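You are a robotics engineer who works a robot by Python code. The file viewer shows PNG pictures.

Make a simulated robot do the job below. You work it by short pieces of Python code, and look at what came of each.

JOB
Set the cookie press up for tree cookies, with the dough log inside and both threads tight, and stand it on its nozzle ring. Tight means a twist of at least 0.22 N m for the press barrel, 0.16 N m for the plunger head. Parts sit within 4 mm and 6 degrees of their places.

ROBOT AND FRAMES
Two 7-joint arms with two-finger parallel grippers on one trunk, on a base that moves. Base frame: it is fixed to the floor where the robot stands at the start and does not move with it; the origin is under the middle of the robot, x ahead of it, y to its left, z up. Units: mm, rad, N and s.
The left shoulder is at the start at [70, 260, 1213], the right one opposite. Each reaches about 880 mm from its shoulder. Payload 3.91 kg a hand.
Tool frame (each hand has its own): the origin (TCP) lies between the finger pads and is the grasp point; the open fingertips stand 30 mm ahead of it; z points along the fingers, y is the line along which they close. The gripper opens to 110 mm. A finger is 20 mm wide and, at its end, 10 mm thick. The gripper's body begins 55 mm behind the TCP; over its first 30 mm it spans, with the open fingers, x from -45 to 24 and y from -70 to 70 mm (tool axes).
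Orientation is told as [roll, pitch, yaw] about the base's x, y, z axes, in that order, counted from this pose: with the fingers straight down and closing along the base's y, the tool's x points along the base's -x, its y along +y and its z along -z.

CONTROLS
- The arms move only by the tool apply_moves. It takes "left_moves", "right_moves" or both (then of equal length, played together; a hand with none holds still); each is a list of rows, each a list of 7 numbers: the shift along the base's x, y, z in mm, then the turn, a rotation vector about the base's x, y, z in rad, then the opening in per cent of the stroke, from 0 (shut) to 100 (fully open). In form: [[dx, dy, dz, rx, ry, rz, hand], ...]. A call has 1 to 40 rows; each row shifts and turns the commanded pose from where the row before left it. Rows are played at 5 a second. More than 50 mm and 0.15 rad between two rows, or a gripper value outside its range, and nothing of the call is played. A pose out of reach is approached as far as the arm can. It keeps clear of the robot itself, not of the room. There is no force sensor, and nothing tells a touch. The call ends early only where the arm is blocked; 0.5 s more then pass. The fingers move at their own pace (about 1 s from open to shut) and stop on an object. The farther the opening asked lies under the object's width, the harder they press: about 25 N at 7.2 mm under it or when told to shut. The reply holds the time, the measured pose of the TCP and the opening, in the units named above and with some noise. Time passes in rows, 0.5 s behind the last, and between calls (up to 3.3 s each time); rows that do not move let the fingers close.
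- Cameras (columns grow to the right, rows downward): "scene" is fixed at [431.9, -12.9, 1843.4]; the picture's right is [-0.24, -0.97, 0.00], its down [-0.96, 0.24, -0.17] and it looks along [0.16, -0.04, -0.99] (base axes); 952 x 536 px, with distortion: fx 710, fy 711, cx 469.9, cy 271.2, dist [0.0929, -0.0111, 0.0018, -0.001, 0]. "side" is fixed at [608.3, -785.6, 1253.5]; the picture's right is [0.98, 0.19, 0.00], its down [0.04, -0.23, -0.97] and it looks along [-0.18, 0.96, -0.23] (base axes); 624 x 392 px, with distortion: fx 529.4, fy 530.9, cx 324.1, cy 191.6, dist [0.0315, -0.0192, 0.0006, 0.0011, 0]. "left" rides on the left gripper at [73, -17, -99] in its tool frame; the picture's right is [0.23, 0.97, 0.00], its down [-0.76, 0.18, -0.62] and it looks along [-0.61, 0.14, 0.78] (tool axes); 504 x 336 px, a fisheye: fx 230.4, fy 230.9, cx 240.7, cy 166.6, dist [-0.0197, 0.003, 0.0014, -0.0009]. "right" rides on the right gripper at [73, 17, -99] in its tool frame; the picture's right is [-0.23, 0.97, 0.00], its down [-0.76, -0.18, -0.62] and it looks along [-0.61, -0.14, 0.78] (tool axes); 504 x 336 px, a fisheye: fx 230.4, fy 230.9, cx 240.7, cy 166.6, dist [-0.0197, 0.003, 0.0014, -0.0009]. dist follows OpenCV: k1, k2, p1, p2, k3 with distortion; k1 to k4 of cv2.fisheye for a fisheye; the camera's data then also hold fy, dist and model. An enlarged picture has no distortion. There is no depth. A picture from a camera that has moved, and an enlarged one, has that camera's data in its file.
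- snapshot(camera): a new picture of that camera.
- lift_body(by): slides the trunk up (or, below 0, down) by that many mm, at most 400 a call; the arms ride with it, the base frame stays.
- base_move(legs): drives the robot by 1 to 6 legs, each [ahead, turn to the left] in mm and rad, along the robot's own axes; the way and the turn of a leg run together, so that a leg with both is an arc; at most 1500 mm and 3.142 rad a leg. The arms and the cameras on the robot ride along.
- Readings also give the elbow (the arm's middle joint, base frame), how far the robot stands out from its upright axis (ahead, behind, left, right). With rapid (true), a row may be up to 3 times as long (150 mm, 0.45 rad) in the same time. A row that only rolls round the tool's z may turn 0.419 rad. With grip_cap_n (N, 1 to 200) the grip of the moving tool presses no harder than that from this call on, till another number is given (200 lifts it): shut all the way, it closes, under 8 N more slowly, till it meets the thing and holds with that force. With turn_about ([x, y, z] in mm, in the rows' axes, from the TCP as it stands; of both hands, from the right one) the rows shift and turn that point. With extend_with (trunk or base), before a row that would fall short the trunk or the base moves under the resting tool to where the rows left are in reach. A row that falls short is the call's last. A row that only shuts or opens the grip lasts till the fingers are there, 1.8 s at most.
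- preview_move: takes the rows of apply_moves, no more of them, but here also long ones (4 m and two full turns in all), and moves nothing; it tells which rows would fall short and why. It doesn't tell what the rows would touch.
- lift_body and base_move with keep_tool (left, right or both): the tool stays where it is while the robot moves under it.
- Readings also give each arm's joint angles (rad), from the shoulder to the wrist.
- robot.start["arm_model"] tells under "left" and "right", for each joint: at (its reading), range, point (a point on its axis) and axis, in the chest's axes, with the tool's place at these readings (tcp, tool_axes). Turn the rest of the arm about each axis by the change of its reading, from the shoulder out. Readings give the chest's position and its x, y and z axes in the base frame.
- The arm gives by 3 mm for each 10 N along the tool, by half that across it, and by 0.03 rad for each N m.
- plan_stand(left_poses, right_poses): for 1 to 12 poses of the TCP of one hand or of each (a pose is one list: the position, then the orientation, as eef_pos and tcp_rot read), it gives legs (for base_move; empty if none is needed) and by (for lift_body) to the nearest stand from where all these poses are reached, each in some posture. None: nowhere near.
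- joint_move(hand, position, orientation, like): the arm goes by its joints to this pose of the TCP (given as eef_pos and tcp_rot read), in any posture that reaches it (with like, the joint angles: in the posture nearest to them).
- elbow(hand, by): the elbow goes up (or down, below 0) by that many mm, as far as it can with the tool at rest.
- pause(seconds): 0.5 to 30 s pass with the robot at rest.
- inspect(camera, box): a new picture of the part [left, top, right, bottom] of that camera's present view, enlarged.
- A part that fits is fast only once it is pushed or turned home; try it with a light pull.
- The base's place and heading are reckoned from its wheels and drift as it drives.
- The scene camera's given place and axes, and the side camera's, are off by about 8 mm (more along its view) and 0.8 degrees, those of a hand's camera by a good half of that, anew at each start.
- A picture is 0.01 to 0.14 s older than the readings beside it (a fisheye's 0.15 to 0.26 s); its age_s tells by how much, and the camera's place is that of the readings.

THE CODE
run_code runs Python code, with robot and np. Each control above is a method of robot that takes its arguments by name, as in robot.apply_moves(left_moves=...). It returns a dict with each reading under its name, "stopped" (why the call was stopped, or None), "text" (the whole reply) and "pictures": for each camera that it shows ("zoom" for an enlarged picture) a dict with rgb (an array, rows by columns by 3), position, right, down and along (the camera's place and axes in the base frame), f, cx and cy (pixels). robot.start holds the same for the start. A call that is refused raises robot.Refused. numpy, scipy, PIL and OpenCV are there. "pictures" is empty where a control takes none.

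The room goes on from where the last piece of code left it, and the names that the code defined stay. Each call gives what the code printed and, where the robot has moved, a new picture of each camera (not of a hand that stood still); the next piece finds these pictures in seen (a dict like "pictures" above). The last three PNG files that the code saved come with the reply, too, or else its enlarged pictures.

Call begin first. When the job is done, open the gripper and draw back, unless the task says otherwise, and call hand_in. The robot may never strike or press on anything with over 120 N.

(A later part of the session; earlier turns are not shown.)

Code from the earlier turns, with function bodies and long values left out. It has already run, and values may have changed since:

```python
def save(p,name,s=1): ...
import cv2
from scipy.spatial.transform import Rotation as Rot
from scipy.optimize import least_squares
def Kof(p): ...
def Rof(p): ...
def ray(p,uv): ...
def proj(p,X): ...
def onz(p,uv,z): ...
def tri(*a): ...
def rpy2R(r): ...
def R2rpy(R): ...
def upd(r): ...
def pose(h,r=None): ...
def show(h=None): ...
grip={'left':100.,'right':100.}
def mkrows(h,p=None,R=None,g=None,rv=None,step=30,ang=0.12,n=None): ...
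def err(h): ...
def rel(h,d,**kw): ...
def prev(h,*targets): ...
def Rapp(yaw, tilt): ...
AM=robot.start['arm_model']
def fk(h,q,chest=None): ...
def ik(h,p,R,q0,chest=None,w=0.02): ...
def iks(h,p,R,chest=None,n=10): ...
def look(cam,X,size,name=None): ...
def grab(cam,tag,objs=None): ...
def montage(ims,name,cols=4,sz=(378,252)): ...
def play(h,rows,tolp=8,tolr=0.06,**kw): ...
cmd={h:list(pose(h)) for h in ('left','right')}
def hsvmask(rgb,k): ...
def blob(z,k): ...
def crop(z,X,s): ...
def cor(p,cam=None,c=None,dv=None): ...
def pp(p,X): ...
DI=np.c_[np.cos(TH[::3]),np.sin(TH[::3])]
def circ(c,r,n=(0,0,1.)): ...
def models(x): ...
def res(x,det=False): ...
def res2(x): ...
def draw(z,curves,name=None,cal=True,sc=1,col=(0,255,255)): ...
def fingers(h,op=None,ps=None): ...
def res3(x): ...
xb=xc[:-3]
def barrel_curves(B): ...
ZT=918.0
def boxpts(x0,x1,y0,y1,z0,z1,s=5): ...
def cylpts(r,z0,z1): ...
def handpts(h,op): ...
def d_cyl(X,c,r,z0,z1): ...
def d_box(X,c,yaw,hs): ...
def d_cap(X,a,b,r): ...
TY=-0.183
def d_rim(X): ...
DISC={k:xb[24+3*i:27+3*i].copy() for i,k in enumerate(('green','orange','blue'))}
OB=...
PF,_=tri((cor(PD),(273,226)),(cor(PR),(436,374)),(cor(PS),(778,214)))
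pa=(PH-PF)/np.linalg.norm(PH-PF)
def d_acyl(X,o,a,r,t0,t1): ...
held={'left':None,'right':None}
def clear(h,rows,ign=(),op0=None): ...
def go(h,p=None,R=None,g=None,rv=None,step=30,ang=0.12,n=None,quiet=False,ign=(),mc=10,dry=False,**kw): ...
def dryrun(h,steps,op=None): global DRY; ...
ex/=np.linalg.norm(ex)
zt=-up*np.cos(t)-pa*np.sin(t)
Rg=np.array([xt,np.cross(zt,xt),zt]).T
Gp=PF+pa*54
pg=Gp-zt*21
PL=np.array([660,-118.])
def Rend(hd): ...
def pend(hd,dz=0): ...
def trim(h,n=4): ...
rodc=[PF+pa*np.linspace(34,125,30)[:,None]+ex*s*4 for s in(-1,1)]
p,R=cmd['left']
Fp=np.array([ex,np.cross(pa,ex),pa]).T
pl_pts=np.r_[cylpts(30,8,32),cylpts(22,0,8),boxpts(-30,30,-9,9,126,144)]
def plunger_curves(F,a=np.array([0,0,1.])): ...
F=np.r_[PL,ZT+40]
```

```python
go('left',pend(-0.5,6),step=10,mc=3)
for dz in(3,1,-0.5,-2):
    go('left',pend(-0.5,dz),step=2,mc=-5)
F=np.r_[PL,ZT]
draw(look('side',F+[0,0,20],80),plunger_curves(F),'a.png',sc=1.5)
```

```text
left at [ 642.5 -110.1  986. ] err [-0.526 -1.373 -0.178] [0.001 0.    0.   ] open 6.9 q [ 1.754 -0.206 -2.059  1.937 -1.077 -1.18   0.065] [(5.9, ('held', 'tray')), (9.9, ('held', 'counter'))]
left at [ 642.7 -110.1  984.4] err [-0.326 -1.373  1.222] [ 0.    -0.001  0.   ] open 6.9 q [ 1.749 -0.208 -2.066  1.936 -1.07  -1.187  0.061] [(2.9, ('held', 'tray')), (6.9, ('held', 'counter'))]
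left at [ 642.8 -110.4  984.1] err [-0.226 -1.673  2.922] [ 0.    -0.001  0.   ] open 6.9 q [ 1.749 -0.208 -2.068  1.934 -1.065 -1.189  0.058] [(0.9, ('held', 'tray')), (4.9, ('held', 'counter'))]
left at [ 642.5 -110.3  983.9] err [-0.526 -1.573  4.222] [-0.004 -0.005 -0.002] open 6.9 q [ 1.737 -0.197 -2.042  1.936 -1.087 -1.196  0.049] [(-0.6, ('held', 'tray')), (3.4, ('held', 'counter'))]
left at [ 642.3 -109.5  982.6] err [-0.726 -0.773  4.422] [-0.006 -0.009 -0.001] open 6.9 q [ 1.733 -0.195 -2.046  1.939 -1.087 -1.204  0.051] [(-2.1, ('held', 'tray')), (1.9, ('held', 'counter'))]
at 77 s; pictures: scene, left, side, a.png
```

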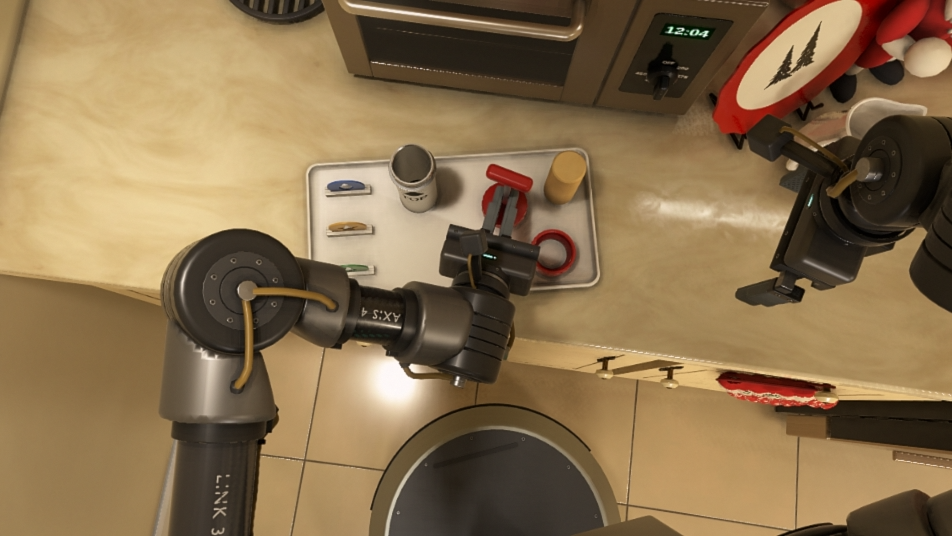

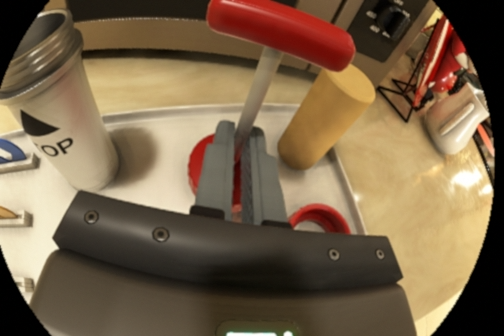

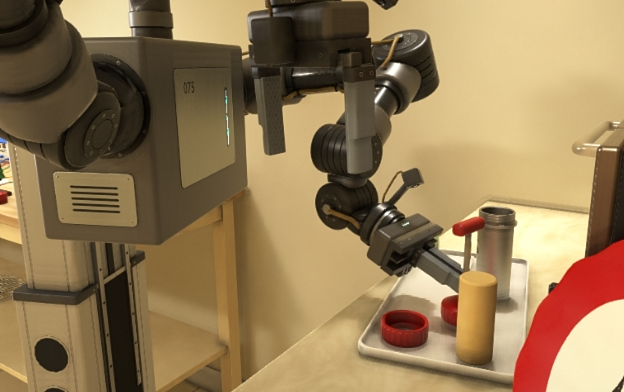

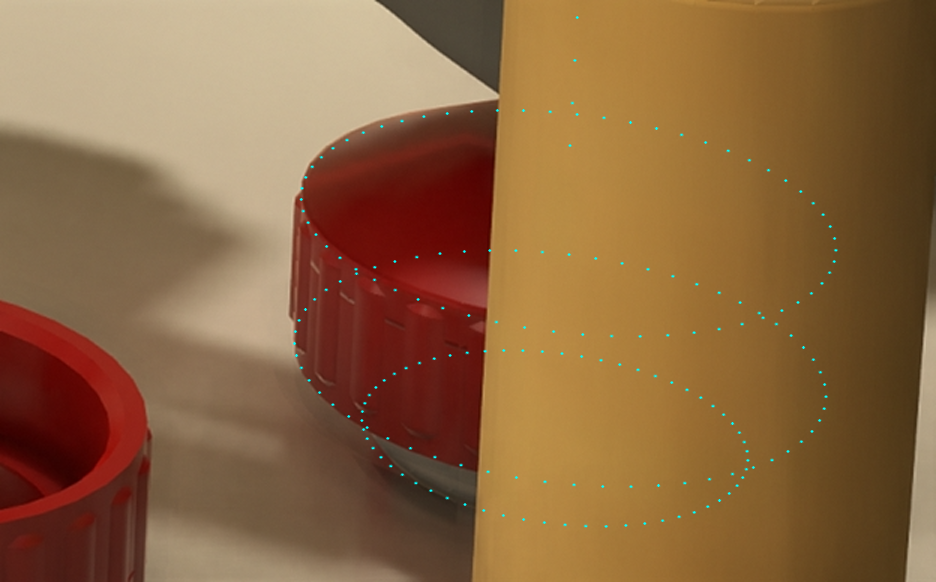

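```python
go('left',pend(-0.5,2.8),step=2,mc=-5)
go('left',g=5,mc=-5); go('left',g=10,mc=-5); go('left',g=28,mc=-5,n=3)
held['left']=None
rel('left',-Rend(-0.5)[:,2]*55,step=12,mc=3)
PLy=-0.5
OB['pcap']=lambda X:d_cyl(X,PL,30,ZT,ZT+36); OB['prod']=lambda X:d_cyl(X,PL,5,ZT,ZT+130); OB['phandle']=lambda X:d_cyl(X,PL,33,ZT+126,ZT+147)
go('left',[560,40,1090],Rapp(-0.4,0.7),g=70)
draw(look('scene',np.r_[PL,ZT+70],150),plunger_curves(np.r_[PL,ZT]),'b.png')
```

```text
left at [ 642.7 -109.4  982.9] err [-0.326 -0.673 -0.078] [-0.005 -0.003 -0.004] open 6.9 q [ 1.738 -0.194 -2.044  1.939 -1.08  -1.196  0.044] [(-0.5, ('held', 'tray')), (3.5, ('held', 'counter'))]
left at [ 643.2 -108.6  982.6] err [ 0.174  0.127 -0.378] [-0.    -0.002 -0.002] open 7.3 q [ 1.738 -0.194 -2.042  1.939 -1.084 -1.19   0.042] [(2.7, ('held', 'tray')), (6.7, ('held', 'counter'))]
left at [ 643.3 -108.8  982.5] err [ 0.274 -0.073 -0.478] [ 0.001 -0.003 -0.002] open 10.7 q [ 1.738 -0.194 -2.042  1.937 -1.082 -1.19   0.04 ] [(2.7, ('held', 'tray')), (6.7, ('held', 'counter'))]
left at [ 643.5 -109.8  982.8] err [ 0.474 -1.073 -0.178] [ 0.001 -0.003 -0.002] open 30.4 q [ 1.735 -0.195 -2.039  1.939 -1.093 -1.192  0.047] [(2.7, ('held', 'tray')), (6.7, ('held', 'counter'))]
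left at [ 596.   -85.4 1005.3] err [-2.569 -0.96   0.904] [ 0.001 -0.002 -0.005] open 30.4 q [ 0.857  0.072 -1.133  2.161 -0.939 -1.573 -1.335] [(38.8, ('finger', 'ring')), (39.3, ('finger', 'dough'))]
(array([  6. , -17.1,  -9.7]), array([-0.015, -0.034, -0.016])) clock: 85.8
left_eef_pos: [566.0, 22.9, 1080.3]
left_tcp_rot: [0.0, 0.908, 2.726]
left_opening: 77.3
left_joint angles: [1.527, 0.215, -1.916, 2.51, 1.185, -2.005, -2.436]
left_elbow: [573.3, 311.8, 1185.9]
left hand out of reach, approached as far as the arm can: row 6 (row 6: joint 4, 6 at its end (1 is at the shoulder); short by 22.0 mm and 0.035 rad)
right_eef_pos: [503.3, -328.8, 1200.8]
right_tcp_rot: [-0.006, 0.068, -2.241]
right_opening: 110.0
right_joint angles: [2.723, 0.855, -2.154, 2.25, -1.34, 0.738, -1.183]
right_elbow: [319.6, -530.4, 1448.9]
left joints allow a turn about the tool's z of: [0.524, -1.222]
trunk travel left (down, up): [-718.0, 222.0]
robot x, y, heading: [127.5, 2.7, -0.001]
stands out: [520.0, 284.0, 393.0, 607.0]
chest position: [129.6, 0.5, 1210.4]
chest axes: [[1.0, -0.0009, -0.0004], [0.0009, 1.0, 0.0001], [0.0004, -0.0001, 1.0]]
Traceback (most recent call last):
  File "code26", line 8, in <module>
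    go('left',[560,40,1090],Rapp(-0.4,0.7),g=70)
    ~~^^^^^^^^^^^^^^^^^^^^^^^^^^^^^^^^^^^^^^^^^^
  File "code18", line 67, in go
    r=play(h,rows,**kw)
  File "code11", line 11, in play
    print(e,r['text']); cmd[h]=list(pose(h)); raise RuntimeError('stopped/short')
                                              ^^^^^^^^^^^^^^^^^^^^^^^^^^^^^^^^^^^
RuntimeError: stopped/short
at 86 s; pictures: scene, left, side
```

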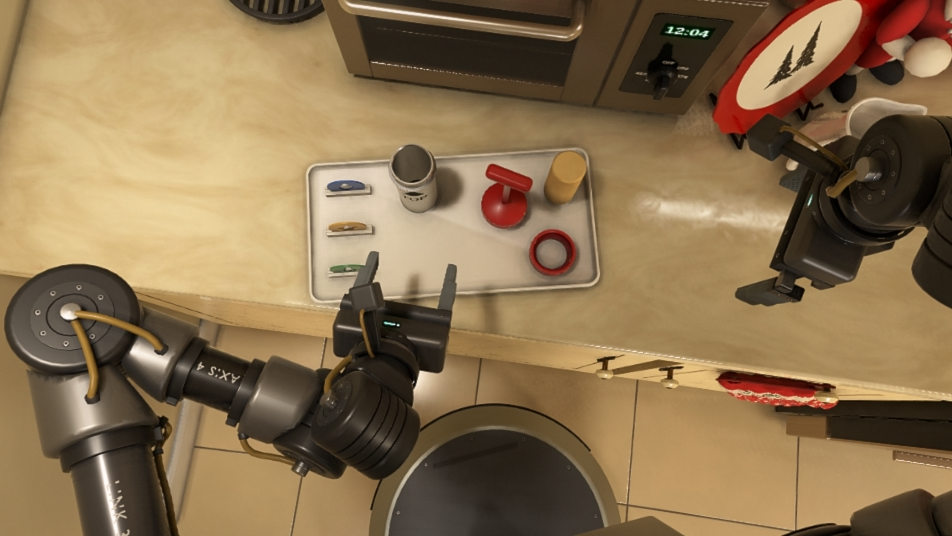

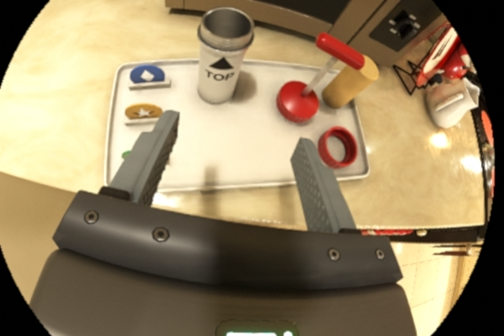

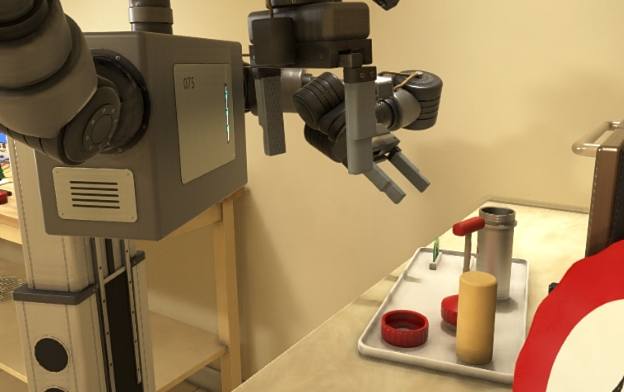

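```python
def family(h,p,R,chest=None,q0=None):
    rg=np.array(AM[h]['range']); lo,hi=rg[:,0]+0.01,rg[:,1]-0.01
    q=np.array(q0 or [2.3,0.1,-2.05,2.3,-1.1,-0.5,0.3])
    for q1 in(2.5,2.2,2.0,1.8,1.6,1.4,1.2):
        def f(q):
            a,b,_=fk(h,q,chest); return np.r_[(a-p)/10,Rot.from_matrix(b@R.T).as_rotvec()*30,(q[0]-q1)*10]
        s=least_squares(f,np.clip(q,lo+1e-3,hi-1e-3),bounds=(lo,hi)); q=s.x
        if s.cost<0.01: print('   ',q,'el',fk(h,q,chest)[2][3].round())
G=DISC['green']
for ch in([131,0,1212],[71,0,1212],[71,0,1130]):
    for tl in(0.35,0.55):
        R=Rapp(TY,tl); print('disc',ch,tl); family('left',G-R[:,2]*26.5,R,ch)
    R=Rapp(-0.5,0.45); print('hold',ch); family('left',np.array([607,-15,ZT+15])-R[:,2]*20,R,ch)
    R=Rapp(0,np.pi/2); print('right barrel',ch); family('right',np.array([707,-14,1070]),R,ch,[2.3,0.2,-2.1,1.9,-0.9,0.6,0])
```

```text
disc [131, 0, 1212] 0.35
    [ 1.4    0.407 -2.062  2.37  -0.449 -1.792 -0.756] el [ 551.  385. 1137.]
    [ 1.2    0.477 -1.774  2.372 -0.698 -1.785 -0.787] el [ 525.  407. 1079.]
disc [131, 0, 1212] 0.55
    [ 1.2    0.548 -1.831  2.39   0.141 -1.665 -1.581] el [ 513.  432. 1082.]
hold [131, 0, 1212]
    [ 1.6    0.135 -2.254  2.255 -0.203 -1.475 -0.824] el [ 579.  287. 1204.]
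    [ 1.4    0.234 -1.931  2.253 -0.693 -1.48  -0.692] el [ 568.  320. 1138.]
    [ 1.2    0.259 -1.644  2.248 -1.098 -1.49  -0.594] el [ 548.  327. 1075.]
right barrel [131, 0, 1212]
    [ 2.2   -0.166 -2.388  1.349 -0.755  0.791  0.018] el [ 513. -177. 1411.]
    [ 2.    -0.086 -1.968  1.193 -1.327  0.555 -0.309] el [ 546. -199. 1357.]
disc [71, 0, 1212] 0.35
    [ 1.6    0.344 -2.242  2.216 -0.35  -1.577 -0.648] el [ 506.  365. 1203.]
    [ 1.4    0.43  -1.905  2.211 -0.796 -1.588 -0.534] el [ 490.  391. 1142.]
    [ 1.2    0.447 -1.6    2.203 -1.163 -1.605 -0.45 ] el [ 471.  396. 1083.]
disc [71, 0, 1212] 0.55
    [ 1.8    0.001 -2.305  2.206 -1.436 -1.138  0.711] el [ 514.  238. 1278.]
hold [71, 0, 1212]
    [ 1.8    0.011 -2.482  2.105 -0.075 -1.262 -0.642] el [ 515.  245. 1274.]
    [ 1.6    0.218 -2.275  2.104  0.107 -1.261 -1.151] el [ 516.  319. 1203.]
    [ 1.4    0.335 -2.071  2.103  0.23  -1.252 -1.535] el [ 499.  359. 1135.]
    [ 1.2    0.395 -1.86   2.102  0.305 -1.241 -1.845] el [ 474.  378. 1073.]
right barrel [71, 0, 1212]
    [ 2.    -0.272 -2.35   0.816 -1.158  0.902 -0.457] el [ 476. -137. 1342.]
disc [71, 0, 1130] 0.35
    [ 1.4    0.565 -1.835  2.341  0.116 -1.584 -1.524] el [ 470.  437. 1065.]
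    [ 1.2    0.586 -1.551  2.341 -0.1   -1.584 -1.551] el [ 451.  443. 1010.]
disc [71, 0, 1130] 0.55
    [ 2.2   -0.109 -2.467  2.32  -0.994 -0.957  0.625] el [ 457.  200. 1331.]
    [ 2.     0.076 -2.169  2.321 -1.405 -0.954  0.63 ] el [ 493.  263. 1272.]
hold [71, 0, 1130]
    [ 2.195 -0.247 -2.556  2.214 -0.428 -1.118  0.102] el [ 450.  151. 1321.]
    [ 2.    -0.007 -2.27   2.21  -0.725 -1.136 -0.047] el [ 493.  234. 1269.]
    [ 1.8    0.14  -1.999  2.205 -0.974 -1.157 -0.162] el [ 512.  285. 1204.]
    [ 1.6    0.218 -1.738  2.2   -1.193 -1.181 -0.256] el [ 517.  312. 1136.]
    [ 1.4    0.241 -1.478  2.193 -1.406 -1.207 -0.337] el [ 511.  320. 1069.]
right barrel [71, 0, 1130]
at 86 s; pictures: none, as the robot has not moved
```

```python
def family(h,p,R,chest=None,q0=None):
    rg=np.array(AM[h]['range']); lo,hi=rg[:,0]+0.01,rg[:,1]-0.01
    for q1 in(2.4,2.2,2.0,1.8,1.6,1.4):
        q=np.array(q0 or [q1,0.1,-2.05,2.3,-1.1,-0.5,0.3])
        def f(q):
            a,b,_=fk(h,q,chest); return np.r_[(a-p)/10,Rot.from_matrix(b@R.T).as_rotvec()*30,(q[0]-q1)*10]
        s=least_squares(f,np.clip(q,lo+1e-3,hi-1e-3),bounds=(lo,hi)); q=s.x
        if s.cost<0.01: print('   ',q,'el',fk(h,q,chest)[2][3].round())
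for ch in([131,0,1212],[131,0,1150]):
    for tl in(0.7,0.8,0.9):
        R=Rapp(TY,tl); print('disc',ch,tl); family('left',G-R[:,2]*26.5,R,ch)
    for hd in(-0.8,-1.1):
        R=Rapp(hd,0.45); print('hold',ch,hd); family('left',np.array([607,-15,ZT+15])-R[:,2]*20,R,ch)
```

```text
disc [131, 0, 1212] 0.7
    [ 2.    -0.26  -2.488  2.388 -1.239 -0.982  0.978] el [ 539.  145. 1340.]
disc [131, 0, 1212] 0.8
    [ 2.    -0.068 -2.349  2.358 -1.128 -0.853  0.641] el [ 552.  213. 1349.]
disc [131, 0, 1212] 0.9
    [ 2.     0.044 -2.266  2.317 -1.06  -0.707  0.438] el [ 554.  253. 1352.]
    [ 1.8    0.168 -1.987  2.318 -1.41  -0.705  0.44 ] el [ 572.  295. 1286.]
hold [131, 0, 1212] -0.8
    [ 1.6    0.247 -2.544  2.236  0.81  -1.007 -1.817] el [ 573.  336. 1197.]
    [ 1.4    0.432 -2.194  2.239  0.477 -0.995 -1.879] el [ 547.  396. 1134.]
hold [131, 0, 1212] -1.1
    [ 1.6    0.442 -2.378  2.148  0.408 -0.553 -1.752] el [ 553.  403. 1200.]
    [ 1.4    0.57  -2.04   2.151  0.119 -0.544 -1.811] el [ 527.  441. 1142.]
disc [131, 0, 1150] 0.7
    [ 2.2   -0.165 -2.378  2.462 -1.12  -0.849  0.825] el [ 513.  177. 1350.]
disc [131, 0, 1150] 0.8
    [ 2.2   -0.02  -2.291  2.418 -1.035 -0.7    0.579] el [ 518.  229. 1356.]
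    [ 2.     0.107 -2.021  2.429 -1.407 -0.669  0.615] el [ 551.  273. 1296.]
disc [131, 0, 1150] 0.9
    [ 2.4   -0.144 -2.554  2.362 -0.532 -0.558  0.393] el [ 471.  189. 1407.]
    [ 2.2    0.07  -2.236  2.366 -0.982 -0.546  0.418] el [ 519.  262. 1358.]
    [ 2.     0.184 -1.959  2.371 -1.329 -0.532  0.434] el [ 549.  301. 1296.]
hold [131, 0, 1150] -0.8
    [ 1.8    0.277 -2.445  2.338  0.459 -1.051 -1.471] el [ 566.  344. 1211.]
    [ 1.6    0.437 -2.094  2.337  0.06  -1.053 -1.44 ] el [ 555.  396. 1145.]
    [ 1.4    0.506 -1.786  2.337 -0.249 -1.052 -1.416] el [ 540.  417. 1085.]
hold [131, 0, 1150] -1.1
    [ 1.8    0.431 -2.395  2.241  0.336 -0.577 -1.577] el [ 549.  399. 1208.]
    [ 1.6    0.566 -2.056  2.242  0.024 -0.575 -1.605] el [ 535.  440. 1145.]
    [ 1.4    0.623 -1.752  2.241 -0.224 -0.576 -1.627] el [ 520.  456. 1089.]
at 86 s; pictures: none, as the robot has not moved
```

```python
dryrun('left',[dict(p=[580,60,1140]),dict(p=[590,330,1150],R=Rapp(-0.5,0.9))])
go('left',[590,60,1130],Rapp(-0.55,0.66),step=20)
```

```text
dry [(91.8, ('finger', 'phandle')), (94.0, ('finger', 'barrel')), (98.4, ('finger', 'green')), (119.5, ('finger', 'orange'))]
dry [(123.2, ('finger', 'barrel')), (132.9, ('finger', 'phandle')), (147.2, ('finger', 'green')), (160.5, ('finger', 'orange'))]
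left hand would fall short: row 1, 2 (row 1: joint 4, 6 at its end (1 is at the shoulder); short by 69.0 mm and 0.0 rad; another posture of the arm reaches the last pose; with extend_with the robot looks for a place from which the rows are in reach)
(array([-20.1, -34.3, -44. ]), array([0.001, 0.003, 0.116])) clock: 86.4
left_eef_pos: [569.9, 25.7, 1086.0]
left_tcp_rot: [0.001, 0.908, 2.708]
left_opening: 77.3
left_joint angles: [1.52, 0.232, -1.892, 2.51, 1.227, -2.0, -2.515]
left_elbow: [573.0, 318.6, 1181.0]
left hand out of reach, approached as far as the arm can: row 1 (row 1: joint 4, 6 at its end (1 is at the shoulder); short by 8.0 mm and 0.017 rad)
right_eef_pos: [503.3, -328.5, 1201.2]
right_tcp_rot: [-0.006, 0.068, -2.241]
right_opening: 110.0
right_joint angles: [2.723, 0.855, -2.154, 2.25, -1.34, 0.738, -1.183]
right_elbow: [319.6, -530.4, 1448.9]
left joints allow a turn about the tool's z of: [0.349, -1.222]
trunk travel left (down, up): [-718.0, 222.0]
robot x, y, heading: [127.5, 2.7, 0.001]
stands out: [519.0, 284.0, 400.0, 607.0]
chest position: [129.5, 0.8, 1210.4]
chest axes: [[1.0, -0.0008, -0.0002], [0.0008, 1.0, -0.0001], [0.0002, 0.0001, 1.0]]
Traceback (most recent call last):
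  File "code29", line 3, in <module>
    go('left',[590,60,1130],Rapp(-0.55,0.66),step=20)
    ~~^^^^^^^^^^^^^^^^^^^^^^^^^^^^^^^^^^^^^^^^^^^^^^^
  File "code18", line 67, in go
    r=play(h,rows,**kw)
  File "code11", line 11, in play
    print(e,r['text']); cmd[h]=list(pose(h)); raise RuntimeError('stopped/short')
                                              ^^^^^^^^^^^^^^^^^^^^^^^^^^^^^^^^^^^
RuntimeError: stopped/short
at 86 s; pictures: scene, left, side
```

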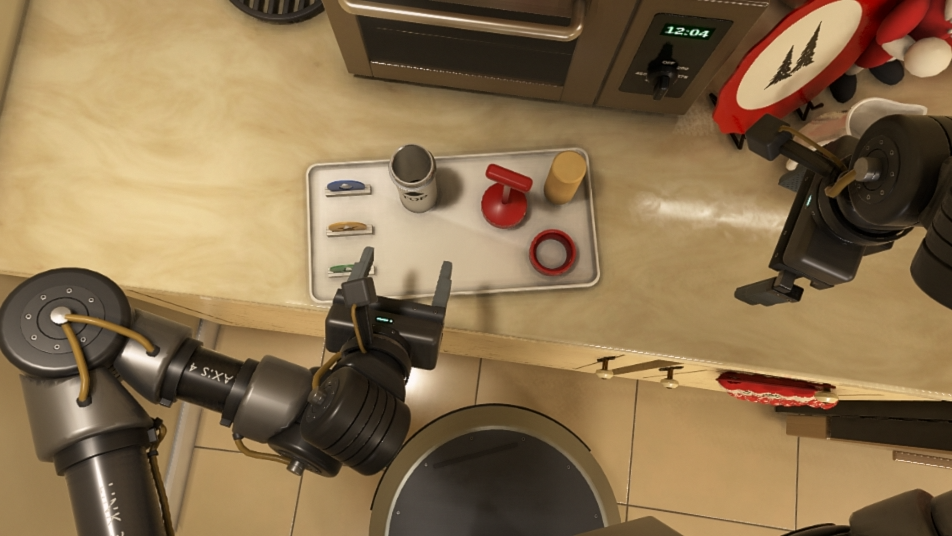

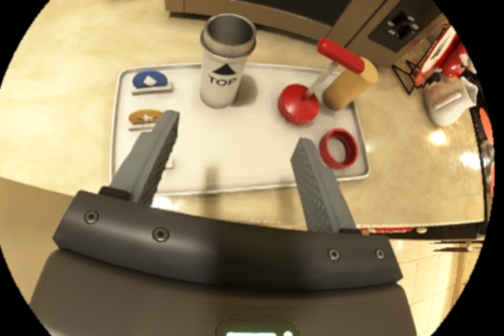

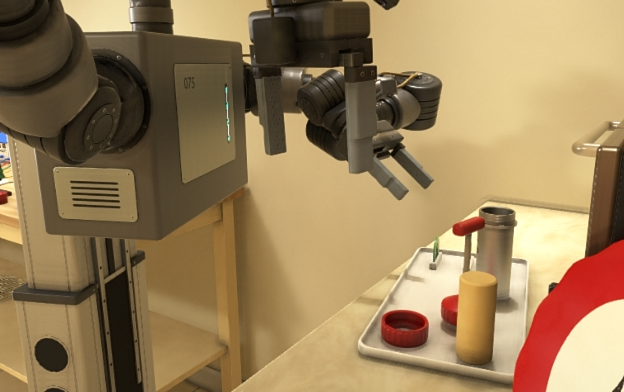

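```python
def sync():
    for h in cmd: cmd[h]=list(pose(h))
r=upd(robot.lift_body(by=200)); sync(); show()
Rn=Rapp(-0.3,1.2)
r=upd(robot.joint_move(hand='left',position=[580,260,1340],orientation=list(R2rpy(Rn)),like=[2.4,0.6,-2.0,2.2,-1.1,0.2,-0.2])); print(r['text']); sync()
```

```text
left [ 571.6   25.5 1284.6] [0.    0.907 2.71 ] 77.3 q [ 1.515  0.234 -1.874  2.508  1.225 -2.011 -2.527] el [ 573.   318.1 1374.2]
right [ 503.7 -329.8 1399.9] [-0.006  0.068 -2.241] 110.0 q [ 2.728  0.853 -2.154  2.243 -1.346  0.745 -1.19 ] el [ 324.4 -527.9 1643.1]
clock: 92.9
left_eef_pos: [580.6, 259.1, 1340.7]
left_tcp_rot: [-0.003, 0.367, 2.842]
left_opening: 77.3
left_joint angles: [2.513, 0.747, -2.136, 2.334, -1.073, 0.213, -0.325]
left_elbow: [385.5, 497.1, 1636.9]
right_eef_pos: [502.7, -328.7, 1400.0]
right_tcp_rot: [-0.006, 0.068, -2.241]
right_opening: 110.0
right_joint angles: [2.728, 0.852, -2.152, 2.243, -1.346, 0.747, -1.19]
right_elbow: [321.2, -529.0, 1648.9]
trunk travel left (down, up): [-918.0, 22.0]
robot x, y, heading: [127.5, 2.7, -0.001]
stands out: [506.0, 284.0, 576.0, 607.0]
chest position: [129.7, -0.7, 1407.4]
chest axes: [[1.0, -0.0009, -0.0002], [0.0009, 1.0, 0.0004], [0.0002, -0.0004, 1.0]]
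at 93 s; pictures: scene, right, left, side
```

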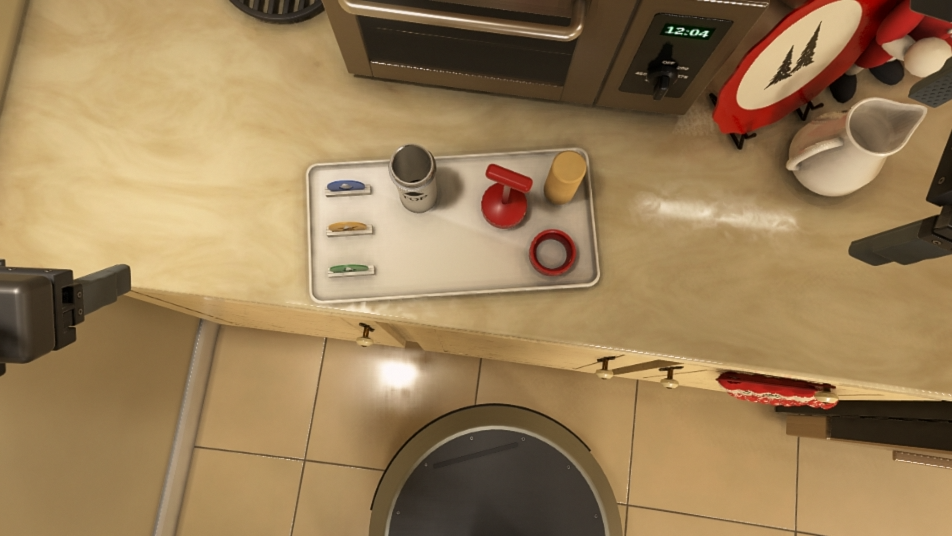

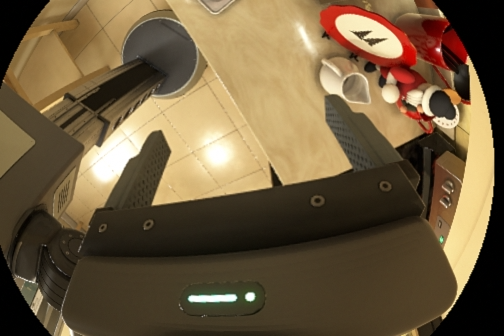

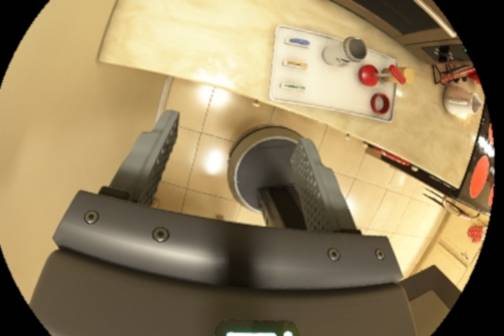

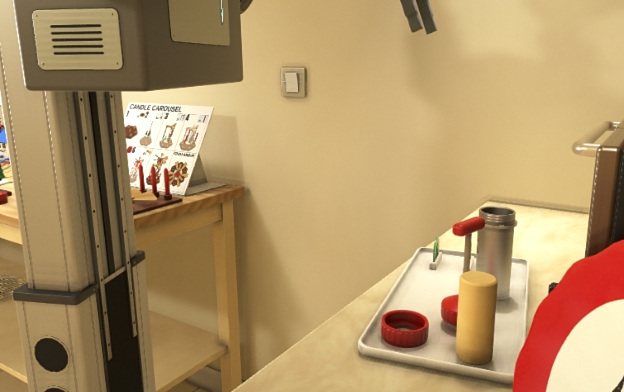

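```python
r=upd(robot.lift_body(by=-200)); upd(robot.pause(seconds=1)); sync(); show()
go('left',[600,330,1160],Rapp(-0.3,1.2))
RING=xb[36:38].copy(); W=np.array([608,-18.])
def Rdown(yaw): return rpy2R([0,0,yaw])
OB['phandle']=lambda X:d_box(X,np.r_[PL,ZT+137],-0.52,[10,32,10])
yw=-0.45
dryrun('right',[dict(p=[540,-200,1170],rv=[0,0,2.241+yw]),dict(p=np.r_[RING,1120],R=Rdown(yw)),dict(p=np.r_[RING,ZT+34],ign=('ring','tray','counter')),dict(p=np.r_[RING-[15,0],1000]),dict(p=[575,-60,1000],R=Rdown(-0.2)),dict(p=np.r_[W,1000]),dict(p=np.r_[W,ZT+34],ign=('tray','counter'))],op=70)
```

```text
left [ 579.8  260.4 1139.4] [-0.003  0.368  2.841] 77.3 q [ 2.501  0.75  -2.128  2.335 -1.08   0.206 -0.325] el [ 389.4  501.6 1435.2]
right [ 504.4 -329.  1201.1] [-0.006  0.068 -2.241] 110.0 q [ 2.728  0.852 -2.155  2.244 -1.342  0.744 -1.189] el [ 323.3 -527.6 1447.7]
left at [ 602.7  328.5 1160. ] err [ 2.7 -1.5  0. ] [-0.002 -0.005 -0.002] open 77.3 q [ 2.546  0.908 -2.169  2.189 -1.176  0.281 -0.62 ] [(182.6, ('finger', 'green')), (194.4, ('finger', 'rim'))]
dry [(103.6, ('finger', 'phandle')), (134.3, ('finger', 'prod')), (145.7, ('finger', 'dough')), (150.5, ('body', 'ovenh'))]
dry [(35.9, ('finger', 'phandle')), (60.9, ('finger', 'prod')), (95.1, ('finger', 'dough')), (110.6, ('body', 'phandle'))]
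dry [(7.7, ('finger', 'rim')), (11.8, ('body', 'phandle')), (13.3, ('finger', 'pcap')), (19.8, ('body', 'prod'))]
dry [(2.8, ('finger', 'ring')), (7.5, ('finger', 'rim')), (12.0, ('finger', 'tray')), (14.1, ('body', 'phandle'))]
dry [(14.6, ('body', 'phandle')), (30.0, ('finger', 'ring')), (33.9, ('body', 'prod')), (36.7, ('finger', 'pcap'))]
dry [(24.3, ('body', 'barrel')), (36.9, ('body', 'phandle')), (42.4, ('finger', 'rim')), (45.6, ('body', 'prod'))]
dry [(23.3, ('body', 'barrel')), (26.8, ('finger', 'rim')), (38.8, ('finger', 'pcap')), (39.2, ('finger', 'greenH'))]
every row is in reach
at 98 s; pictures: scene, right, left, side
```

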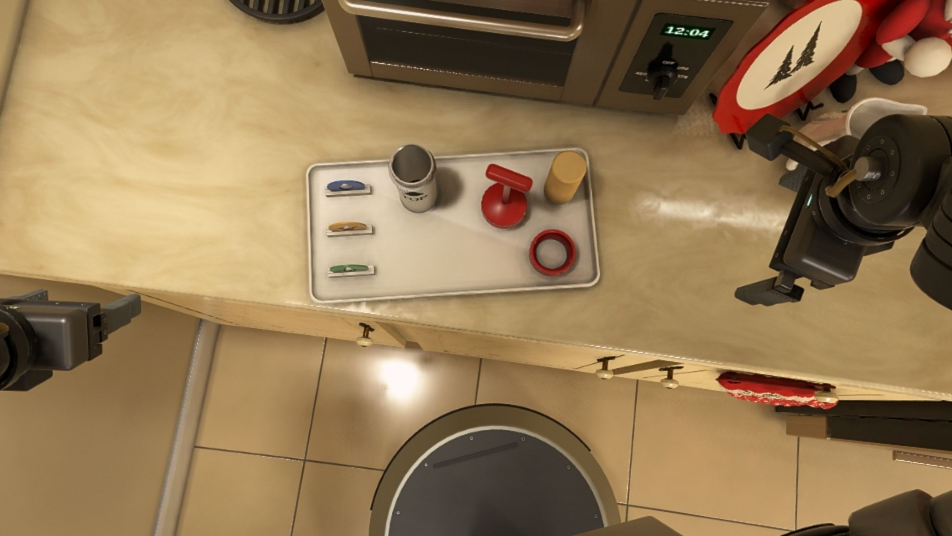

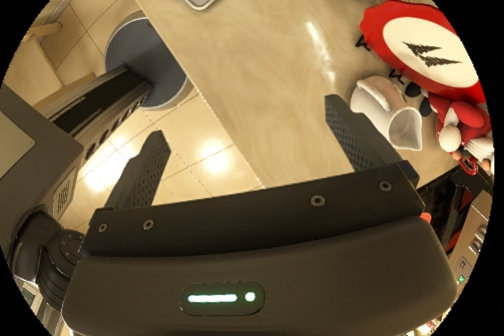

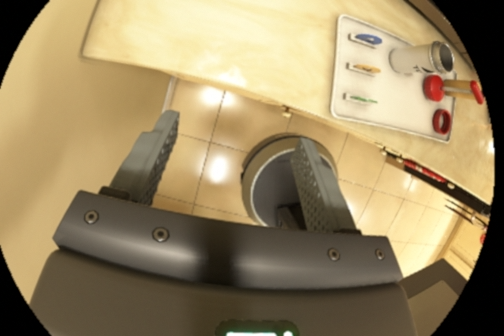

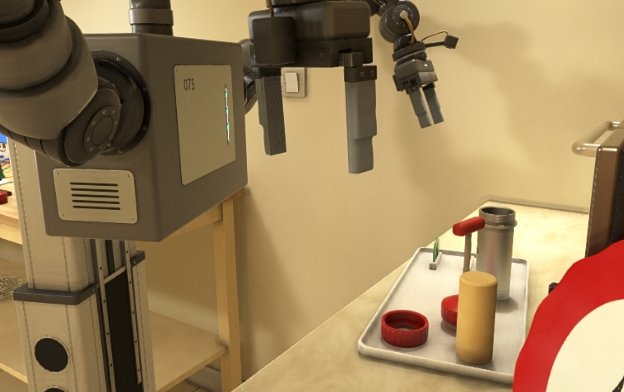

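```python
def static(h,p,R,op,ign=()):
    o=[]
    for part,Q in handpts(h,op).items():
        X=Q@R.T+p
        o+=[(round(float(f(X).min()),1),part,k) for k,f in OB.items() if k not in ign]
    return sorted(o)[:4]
S2=look('scene',np.r_[PL,ZT+70],150,'a.png'); D2=look('side',np.r_[PL,ZT+80],200,'b.png')
for yw in(-0.6,-0.3,-0.15,0,0.2): print(yw,static('right',np.r_[RING,ZT+36],Rdown(yw),70,('ring','tray','counter')))
```

```text
-0.6 [(3.0, 'body', 'phandle'), (8.6, 'finger', 'rim'), (8.8, 'finger', 'pcap'), (12.3, 'body', 'prod')]
-0.3 [(7.9, 'finger', 'rim'), (13.0, 'body', 'phandle'), (19.5, 'finger', 'pcap'), (23.0, 'body', 'dough')]
-0.15 [(7.7, 'body', 'phandle'), (8.5, 'finger', 'rim'), (20.8, 'body', 'dough'), (26.7, 'finger', 'pcap')]
0 [(6.7, 'body', 'phandle'), (7.7, 'finger', 'rim'), (17.6, 'body', 'dough'), (33.6, 'body', 'prod')]
0.2 [(8.3, 'finger', 'rim'), (11.2, 'body', 'phandle'), (17.1, 'body', 'dough'), (34.8, 'body', 'prod')]
at 98 s; pictures: a.png, b.png
```

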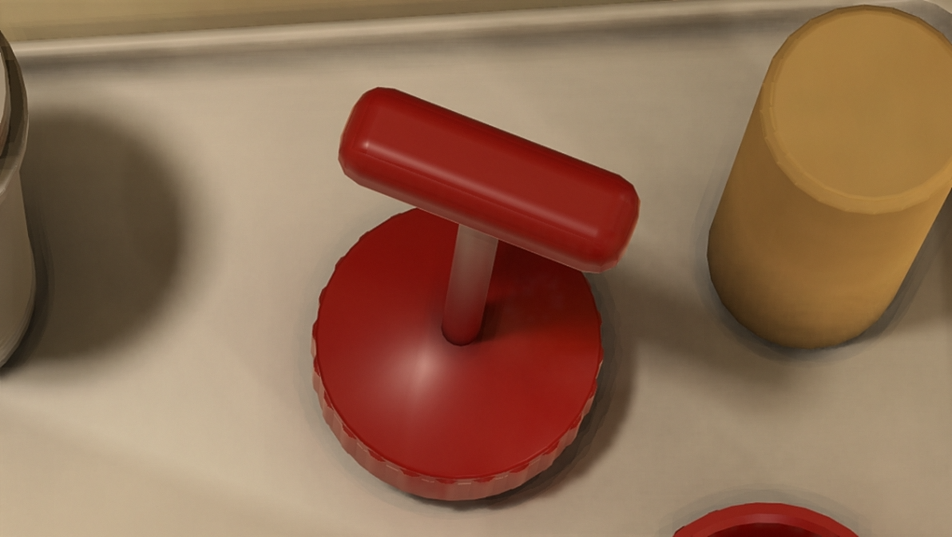

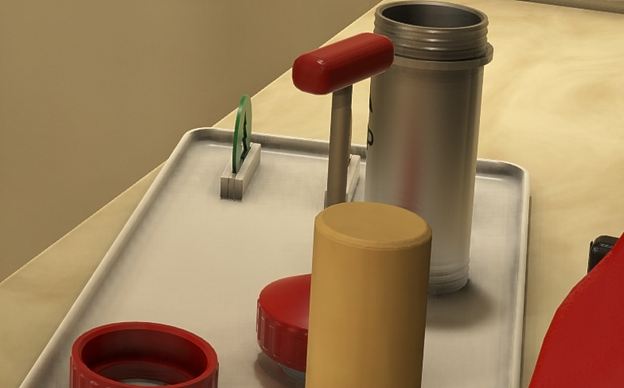

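```python
Hc,e=tri((cor(S2),(489,178)),(cor(D2),(343,64))); print(Hc,e)
a=onz(cor(S2),(342,121),Hc[2]); b=onz(cor(S2),(636,236),Hc[2]); print(a,b,np.linalg.norm(a-b)); HY=np.arctan2(-(a-b)[0],(a-b)[1]); print(HY)
print('cap',onz(cor(S2),(459,340),ZT+27))
PL=Hc[:2].copy()
OB['phandle']=lambda X:d_box(X,np.r_[PL,ZT+137],HY,[9,31,9])
def Rlean(yaw,l): return Rapp(yaw+np.pi,np.pi/2+l)   # camera toward the robot, wrist leaning that way
Rr=Rlean(-0.25,0.3); print(R2rpy(Rr))
def pr(c,dz=0): return np.r_[c,ZT+12+dz]-Rr[:,2]*24
print(static('right',pr(RING),Rr,70,('ring',)))
go('right',[540,-200,1170],rv=[0,0,1.2],g=65)
go('right',pr(RING,170)-[20,0,0],Rr)
go('right',pr(RING,40),step=20)
trim('right')
go('right',pr(RING,35),Rr)
def ring_curves(c,z0=ZT): return [circ(np.r_[c,z0+22],29.2)[::2],circ(np.r_[c,z0+22],25.5)[::2],circ(np.r_[c,z0+3],21)[::2]]
draw(look('right',np.r_[RING,ZT+15],130),ring_curves(RING),'a.png',sc=1.5)
```

```text
[ 659.999 -120.162 1053.732] [np.float64(0.2), np.float64(0.2)]
[ 677.34   -96.802 1053.732] [ 642.981 -143.379 1053.732] 57.87947780653651
-0.6355674354712899
cap [ 659.565 -119.507  945.   ]
[-0.   -0.3  -0.25]
[(3.3, 'finger', 'tray'), (7.3, 'finger', 'counter'), (8.1, 'finger', 'rim'), (24.4, 'finger', 'pcap')]
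right at [ 538.1 -199.3 1167.5] err [-1.9  0.7 -2.5] [ 0.    -0.     0.001] open 71.8 q [ 2.494  0.534 -2.049  2.152 -1.094  0.709 -2.063] [(89.1, ('finger', 'phandle')), (118.0, ('finger', 'prod'))]
right at [ 555.8 -162.3 1123. ] err [-1.01   1.583  0.072] [0.002 0.    0.004] open 71.8 q [ 2.449  0.332 -2.032  2.33  -1.084  0.264 -2.557] [(60.7, ('finger', 'phandle')), (84.8, ('finger', 'prod'))]
right at [ 576.1 -164.   992.7] err [-0.71  -0.117 -0.228] [0.002 0.001 0.002] open 71.8 q [ 2.131  0.244 -2.18   2.307 -1.056 -0.119 -2.527] [(22.4, ('finger', 'ring')), (26.3, ('body', 'phandle'))]
trim [-1.635 -0.367  0.147  0.004  0.001  0.002] sd [0.497 0.364 0.665 0.    0.    0.001]
right at [ 578.6 -162.6  988. ] err [1.79  1.283 0.072] [0.002 0.001 0.002] open 71.8 q [ 2.117  0.243 -2.183  2.295 -1.056 -0.127 -2.536] [(17.7, ('finger', 'ring')), (25.5, ('finger', 'pcap'))]
at 107 s; pictures: scene, right, side, a.png
```

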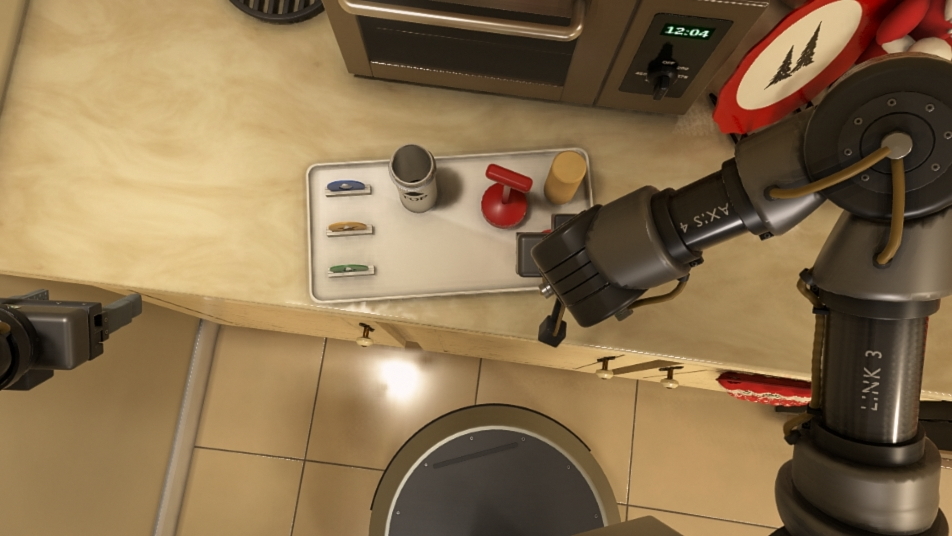

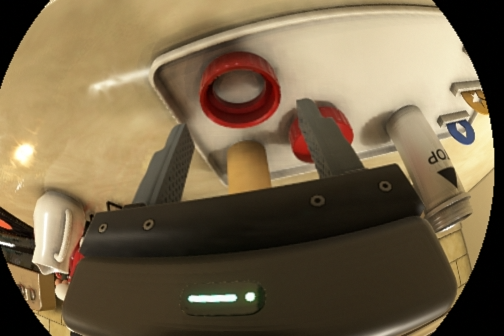

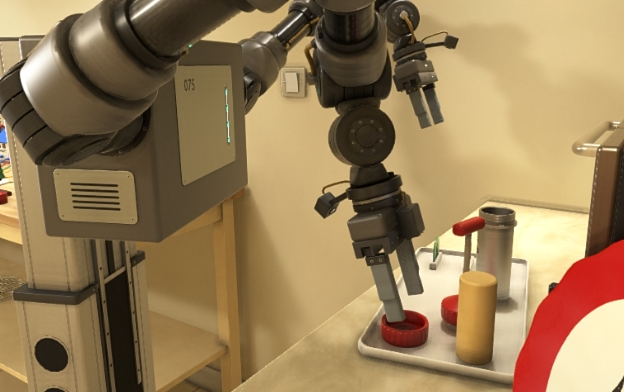

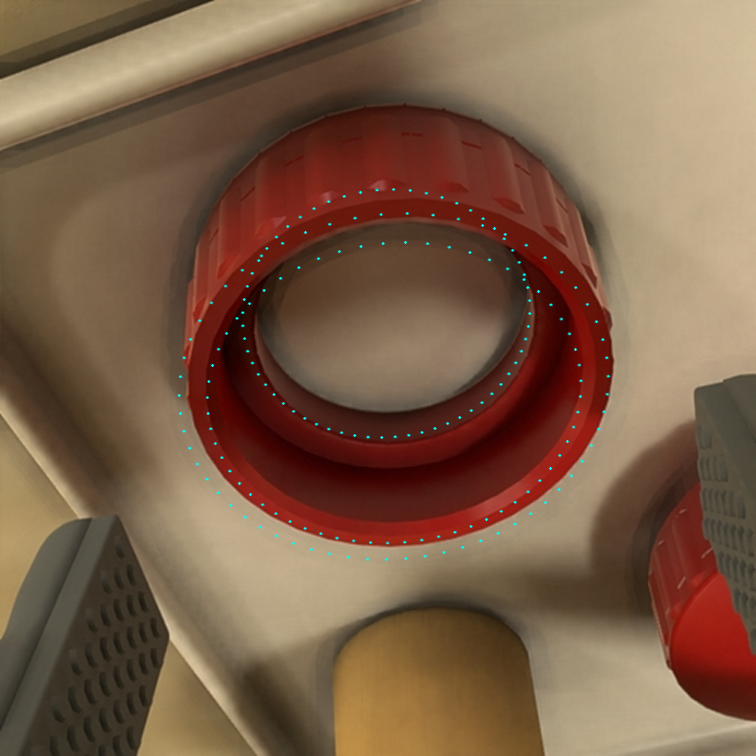

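```python
OB.pop('ring')
go('right',pr(RING,1),step=10,mc=2)
go('right',g=0,mc=2,grip_cap_n=15); go('right',g=0,mc=2)
p,R=cmd['right']; held['right']=(cylpts(30,0,22)+np.r_[RING,ZT]-p)@R
go('right',pr(RING,35),step=12,mc=-1)
go('right',pr([580,-90],35),step=15)
go('right',pr(W,35),step=15)
go('right',pr(W,5),step=10,mc=2)
go('right',pr(W,2),step=2,mc=-2)
go('right',pr(W,0.3),step=2,mc=-2)
```

```text
right at [ 577.7 -162.5  952. ] err [ 0.89   1.383 -1.928] [ 0.002  0.001 -0.   ] open 71.8 q [ 2.026  0.225 -2.215  2.272 -1.056 -0.218 -2.538] [(4.3, ('finger', 'tray')), (7.1, ('finger', 'rim'))]
right at [ 577.4 -162.2  952.2] err [ 0.59   1.683 -1.728] [0.002 0.001 0.002] open 58.7 q [ 2.039  0.215 -2.232  2.272 -1.037 -0.216 -2.534] [(4.3, ('finger', 'tray')), (7.1, ('finger', 'rim'))]
right at [ 577.4 -162.1  952.2] err [ 0.59   1.783 -1.728] [0.002 0.001 0.002] open 58.2 q [ 2.039  0.215 -2.232  2.272 -1.037 -0.216 -2.534] [(4.3, ('finger', 'tray')), (8.3, ('finger', 'counter'))]
right at [ 576.8 -162.4  985.9] err [-0.01   1.483 -2.028] [0.002 0.001 0.002] open 58.2 q [ 2.115  0.237 -2.189  2.293 -1.052 -0.131 -2.534] [(10.7, ('held', 'rim')), (11.3, ('held', 'tray'))]
right at [574.3 -84.9 986.5] err [ 1.172  3.345 -1.428] [ 0.002  0.001 -0.   ] open 58.2 q [ 2.103  0.035 -2.115  2.183 -1.058 -0.056 -2.414] [(18.5, ('held', 'pcap')), (24.0, ('held', 'rim'))]
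right at [601.8 -16.2 985.5] err [ 0.672  0.045 -2.428] [0.    0.002 0.001] open 58.2 q [ 2.07  -0.112 -2.077  1.93  -1.072  0.049 -2.482] [(24.0, ('held', 'rim')), (25.8, ('held', 'pcap'))]
right at [602.7 -15.5 958.5] err [1.572 0.745 0.572] [0.002 0.001 0.002] open 58.2 q [ 2.009 -0.131 -2.112  1.909 -1.059 -0.009 -2.482] [(4.0, ('held', 'tray')), (7.7, ('held', 'rim'))]
right at [601.4 -14.1 953.8] err [ 0.272  2.145 -1.128] [0.002 0.001 0.002] open 58.2 q [ 2.    -0.134 -2.117  1.906 -1.058 -0.016 -2.484] [(1.0, ('held', 'tray')), (5.0, ('held', 'counter'))]
right at [602.1 -14.8 952.5] err [ 0.972  1.445 -0.728] [ 0.002 -0.    -0.   ] open 58.2 q [ 2.    -0.134 -2.117  1.909 -1.058 -0.019 -2.48 ] [(-0.7, ('held', 'tray')), (3.3, ('held', 'counter'))]
at 116 s; pictures: scene, right, side
```

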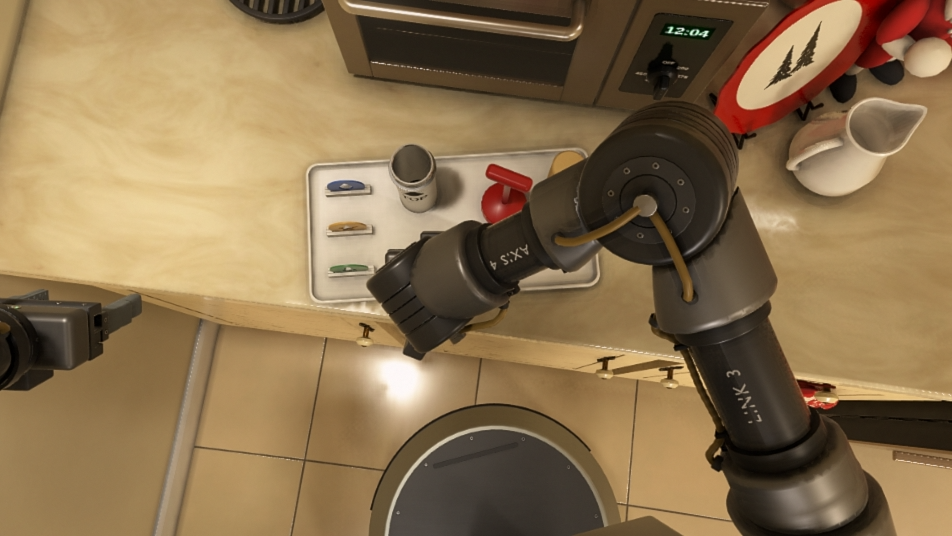

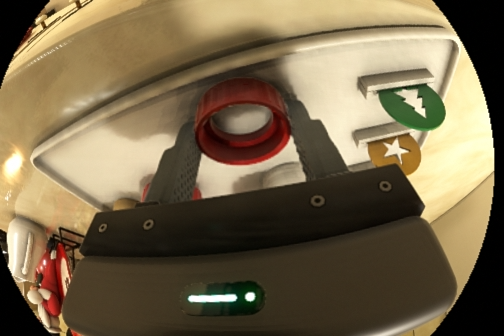

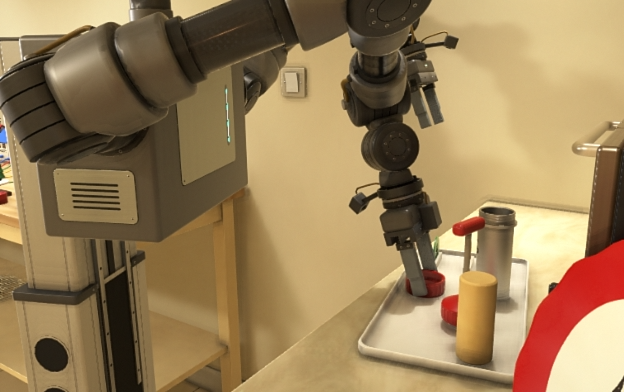

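```python
go('right',g=66,mc=-2,n=3); held['right']=None
go('right',pr(W,60),step=15,mc=2)
zr=look('right',np.r_[W,ZT+15],110)
go('right',pr(W,200)-[30,0,0],step=25)
go('right',[530,-300,1170],Rdown(-0.6))
def redhull(z,X):
    m=hsvmask(z['rgb'],'ring'); m=cv2.morphologyEx(m,cv2.MORPH_OPEN,np.ones((3,3),np.uint8))
    n,lab,st,cen=cv2.connectedComponentsWithStats(m); u=proj(cor(z),X)
    i=1+int(np.argmax([st[i,4]/(1+(np.linalg.norm(cen[i]-u)/60)**4) for i in range(1,n)]))
    c=cv2.findContours((lab==i).astype(np.uint8),cv2.RETR_EXTERNAL,cv2.CHAIN_APPROX_NONE)[0][0]
    return cv2.convexHull(c).reshape(-1,2).astype(float)
def fitring(zs,c0,z0=ZT):
    H=[redhull(z,np.r_[c0,z0+11]) for z in zs]
    def f(c):
        c=np.r_[c,z0]; M=np.r_[circ(c,29.1),circ(c+[0,0,3],29.8),circ(c+[0,0,19],29.8),circ(c+[0,0,22],29.1)]; o=[]
        for z,h in zip(zs,H):
            u,d=pp(cor(z),M); o.append(((h@DI.T).max(0)+0.3-(u@DI.T).max(0))*d/z['f'])
        return np.concatenate(o)
    s=least_squares(f,c0,loss='cauchy',f_scale=0.5); return s.x,np.median(np.abs(s.fun))
zs=look('scene',np.r_[W,ZT+15],100); zd=look('side',np.r_[W,ZT+15],80)
print('right',fitring([zr],W),'scene',fitring([zs],W),'side',fitring([zd],W)); WR=fitring([zr,zs,zd],W)[0]; print(WR)
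OB['ring']=lambda X:d_cyl(X,WR,30,ZT,ZT+22)
montage([draw(z,ring_curves(WR)) for z in(zr,zs,zd)],'a.png',3,(560,400))
```

```text
right at [601.8 -13.7 952.4] err [ 0.672  2.545 -0.828] [ 0.002 -0.    -0.   ] open 72.1 q [ 1.997 -0.136 -2.119  1.908 -1.058 -0.021 -2.48 ] [(-0.7, ('held', 'tray')), (3.3, ('held', 'counter'))]
right at [ 603.   -13.9 1012.6] err [ 1.872  2.345 -0.328] [ 0.002 -0.     0.002] open 72.1 q [ 2.126 -0.099 -2.049  1.93  -1.077  0.108 -2.492] [(11.1, ('finger', 'tray')), (15.1, ('finger', 'counter'))]
right at [ 573.9  -17.1 1153.8] err [ 2.772 -0.855  0.872] [ 0.002 -0.     0.002] open 72.1 q [ 2.409 -0.014 -1.874  1.944 -1.154  0.424 -2.529] [(52.2, ('finger', 'green')), (58.3, ('finger', 'barrel'))]
right at [ 530.5 -299.4 1168.3] err [ 0.5  0.6 -1.7] [ 0.003 -0.001 -0.002] open 72.1 q [ 2.585  0.733 -2.15   2.206 -1.276  0.665 -2.751] [(88.2, ('finger', 'phandle')), (111.3, ('finger', 'prod'))]
right (array([610.381, -18.711]), np.float64(1.196509639772825)) scene (array([608.193, -16.899]), np.float64(0.345977039876135)) side (array([608.478, -15.965]), np.float64(0.29268650962406684))
[608.706 -16.932]
at 123 s; pictures: scene, right, side, a.png
```

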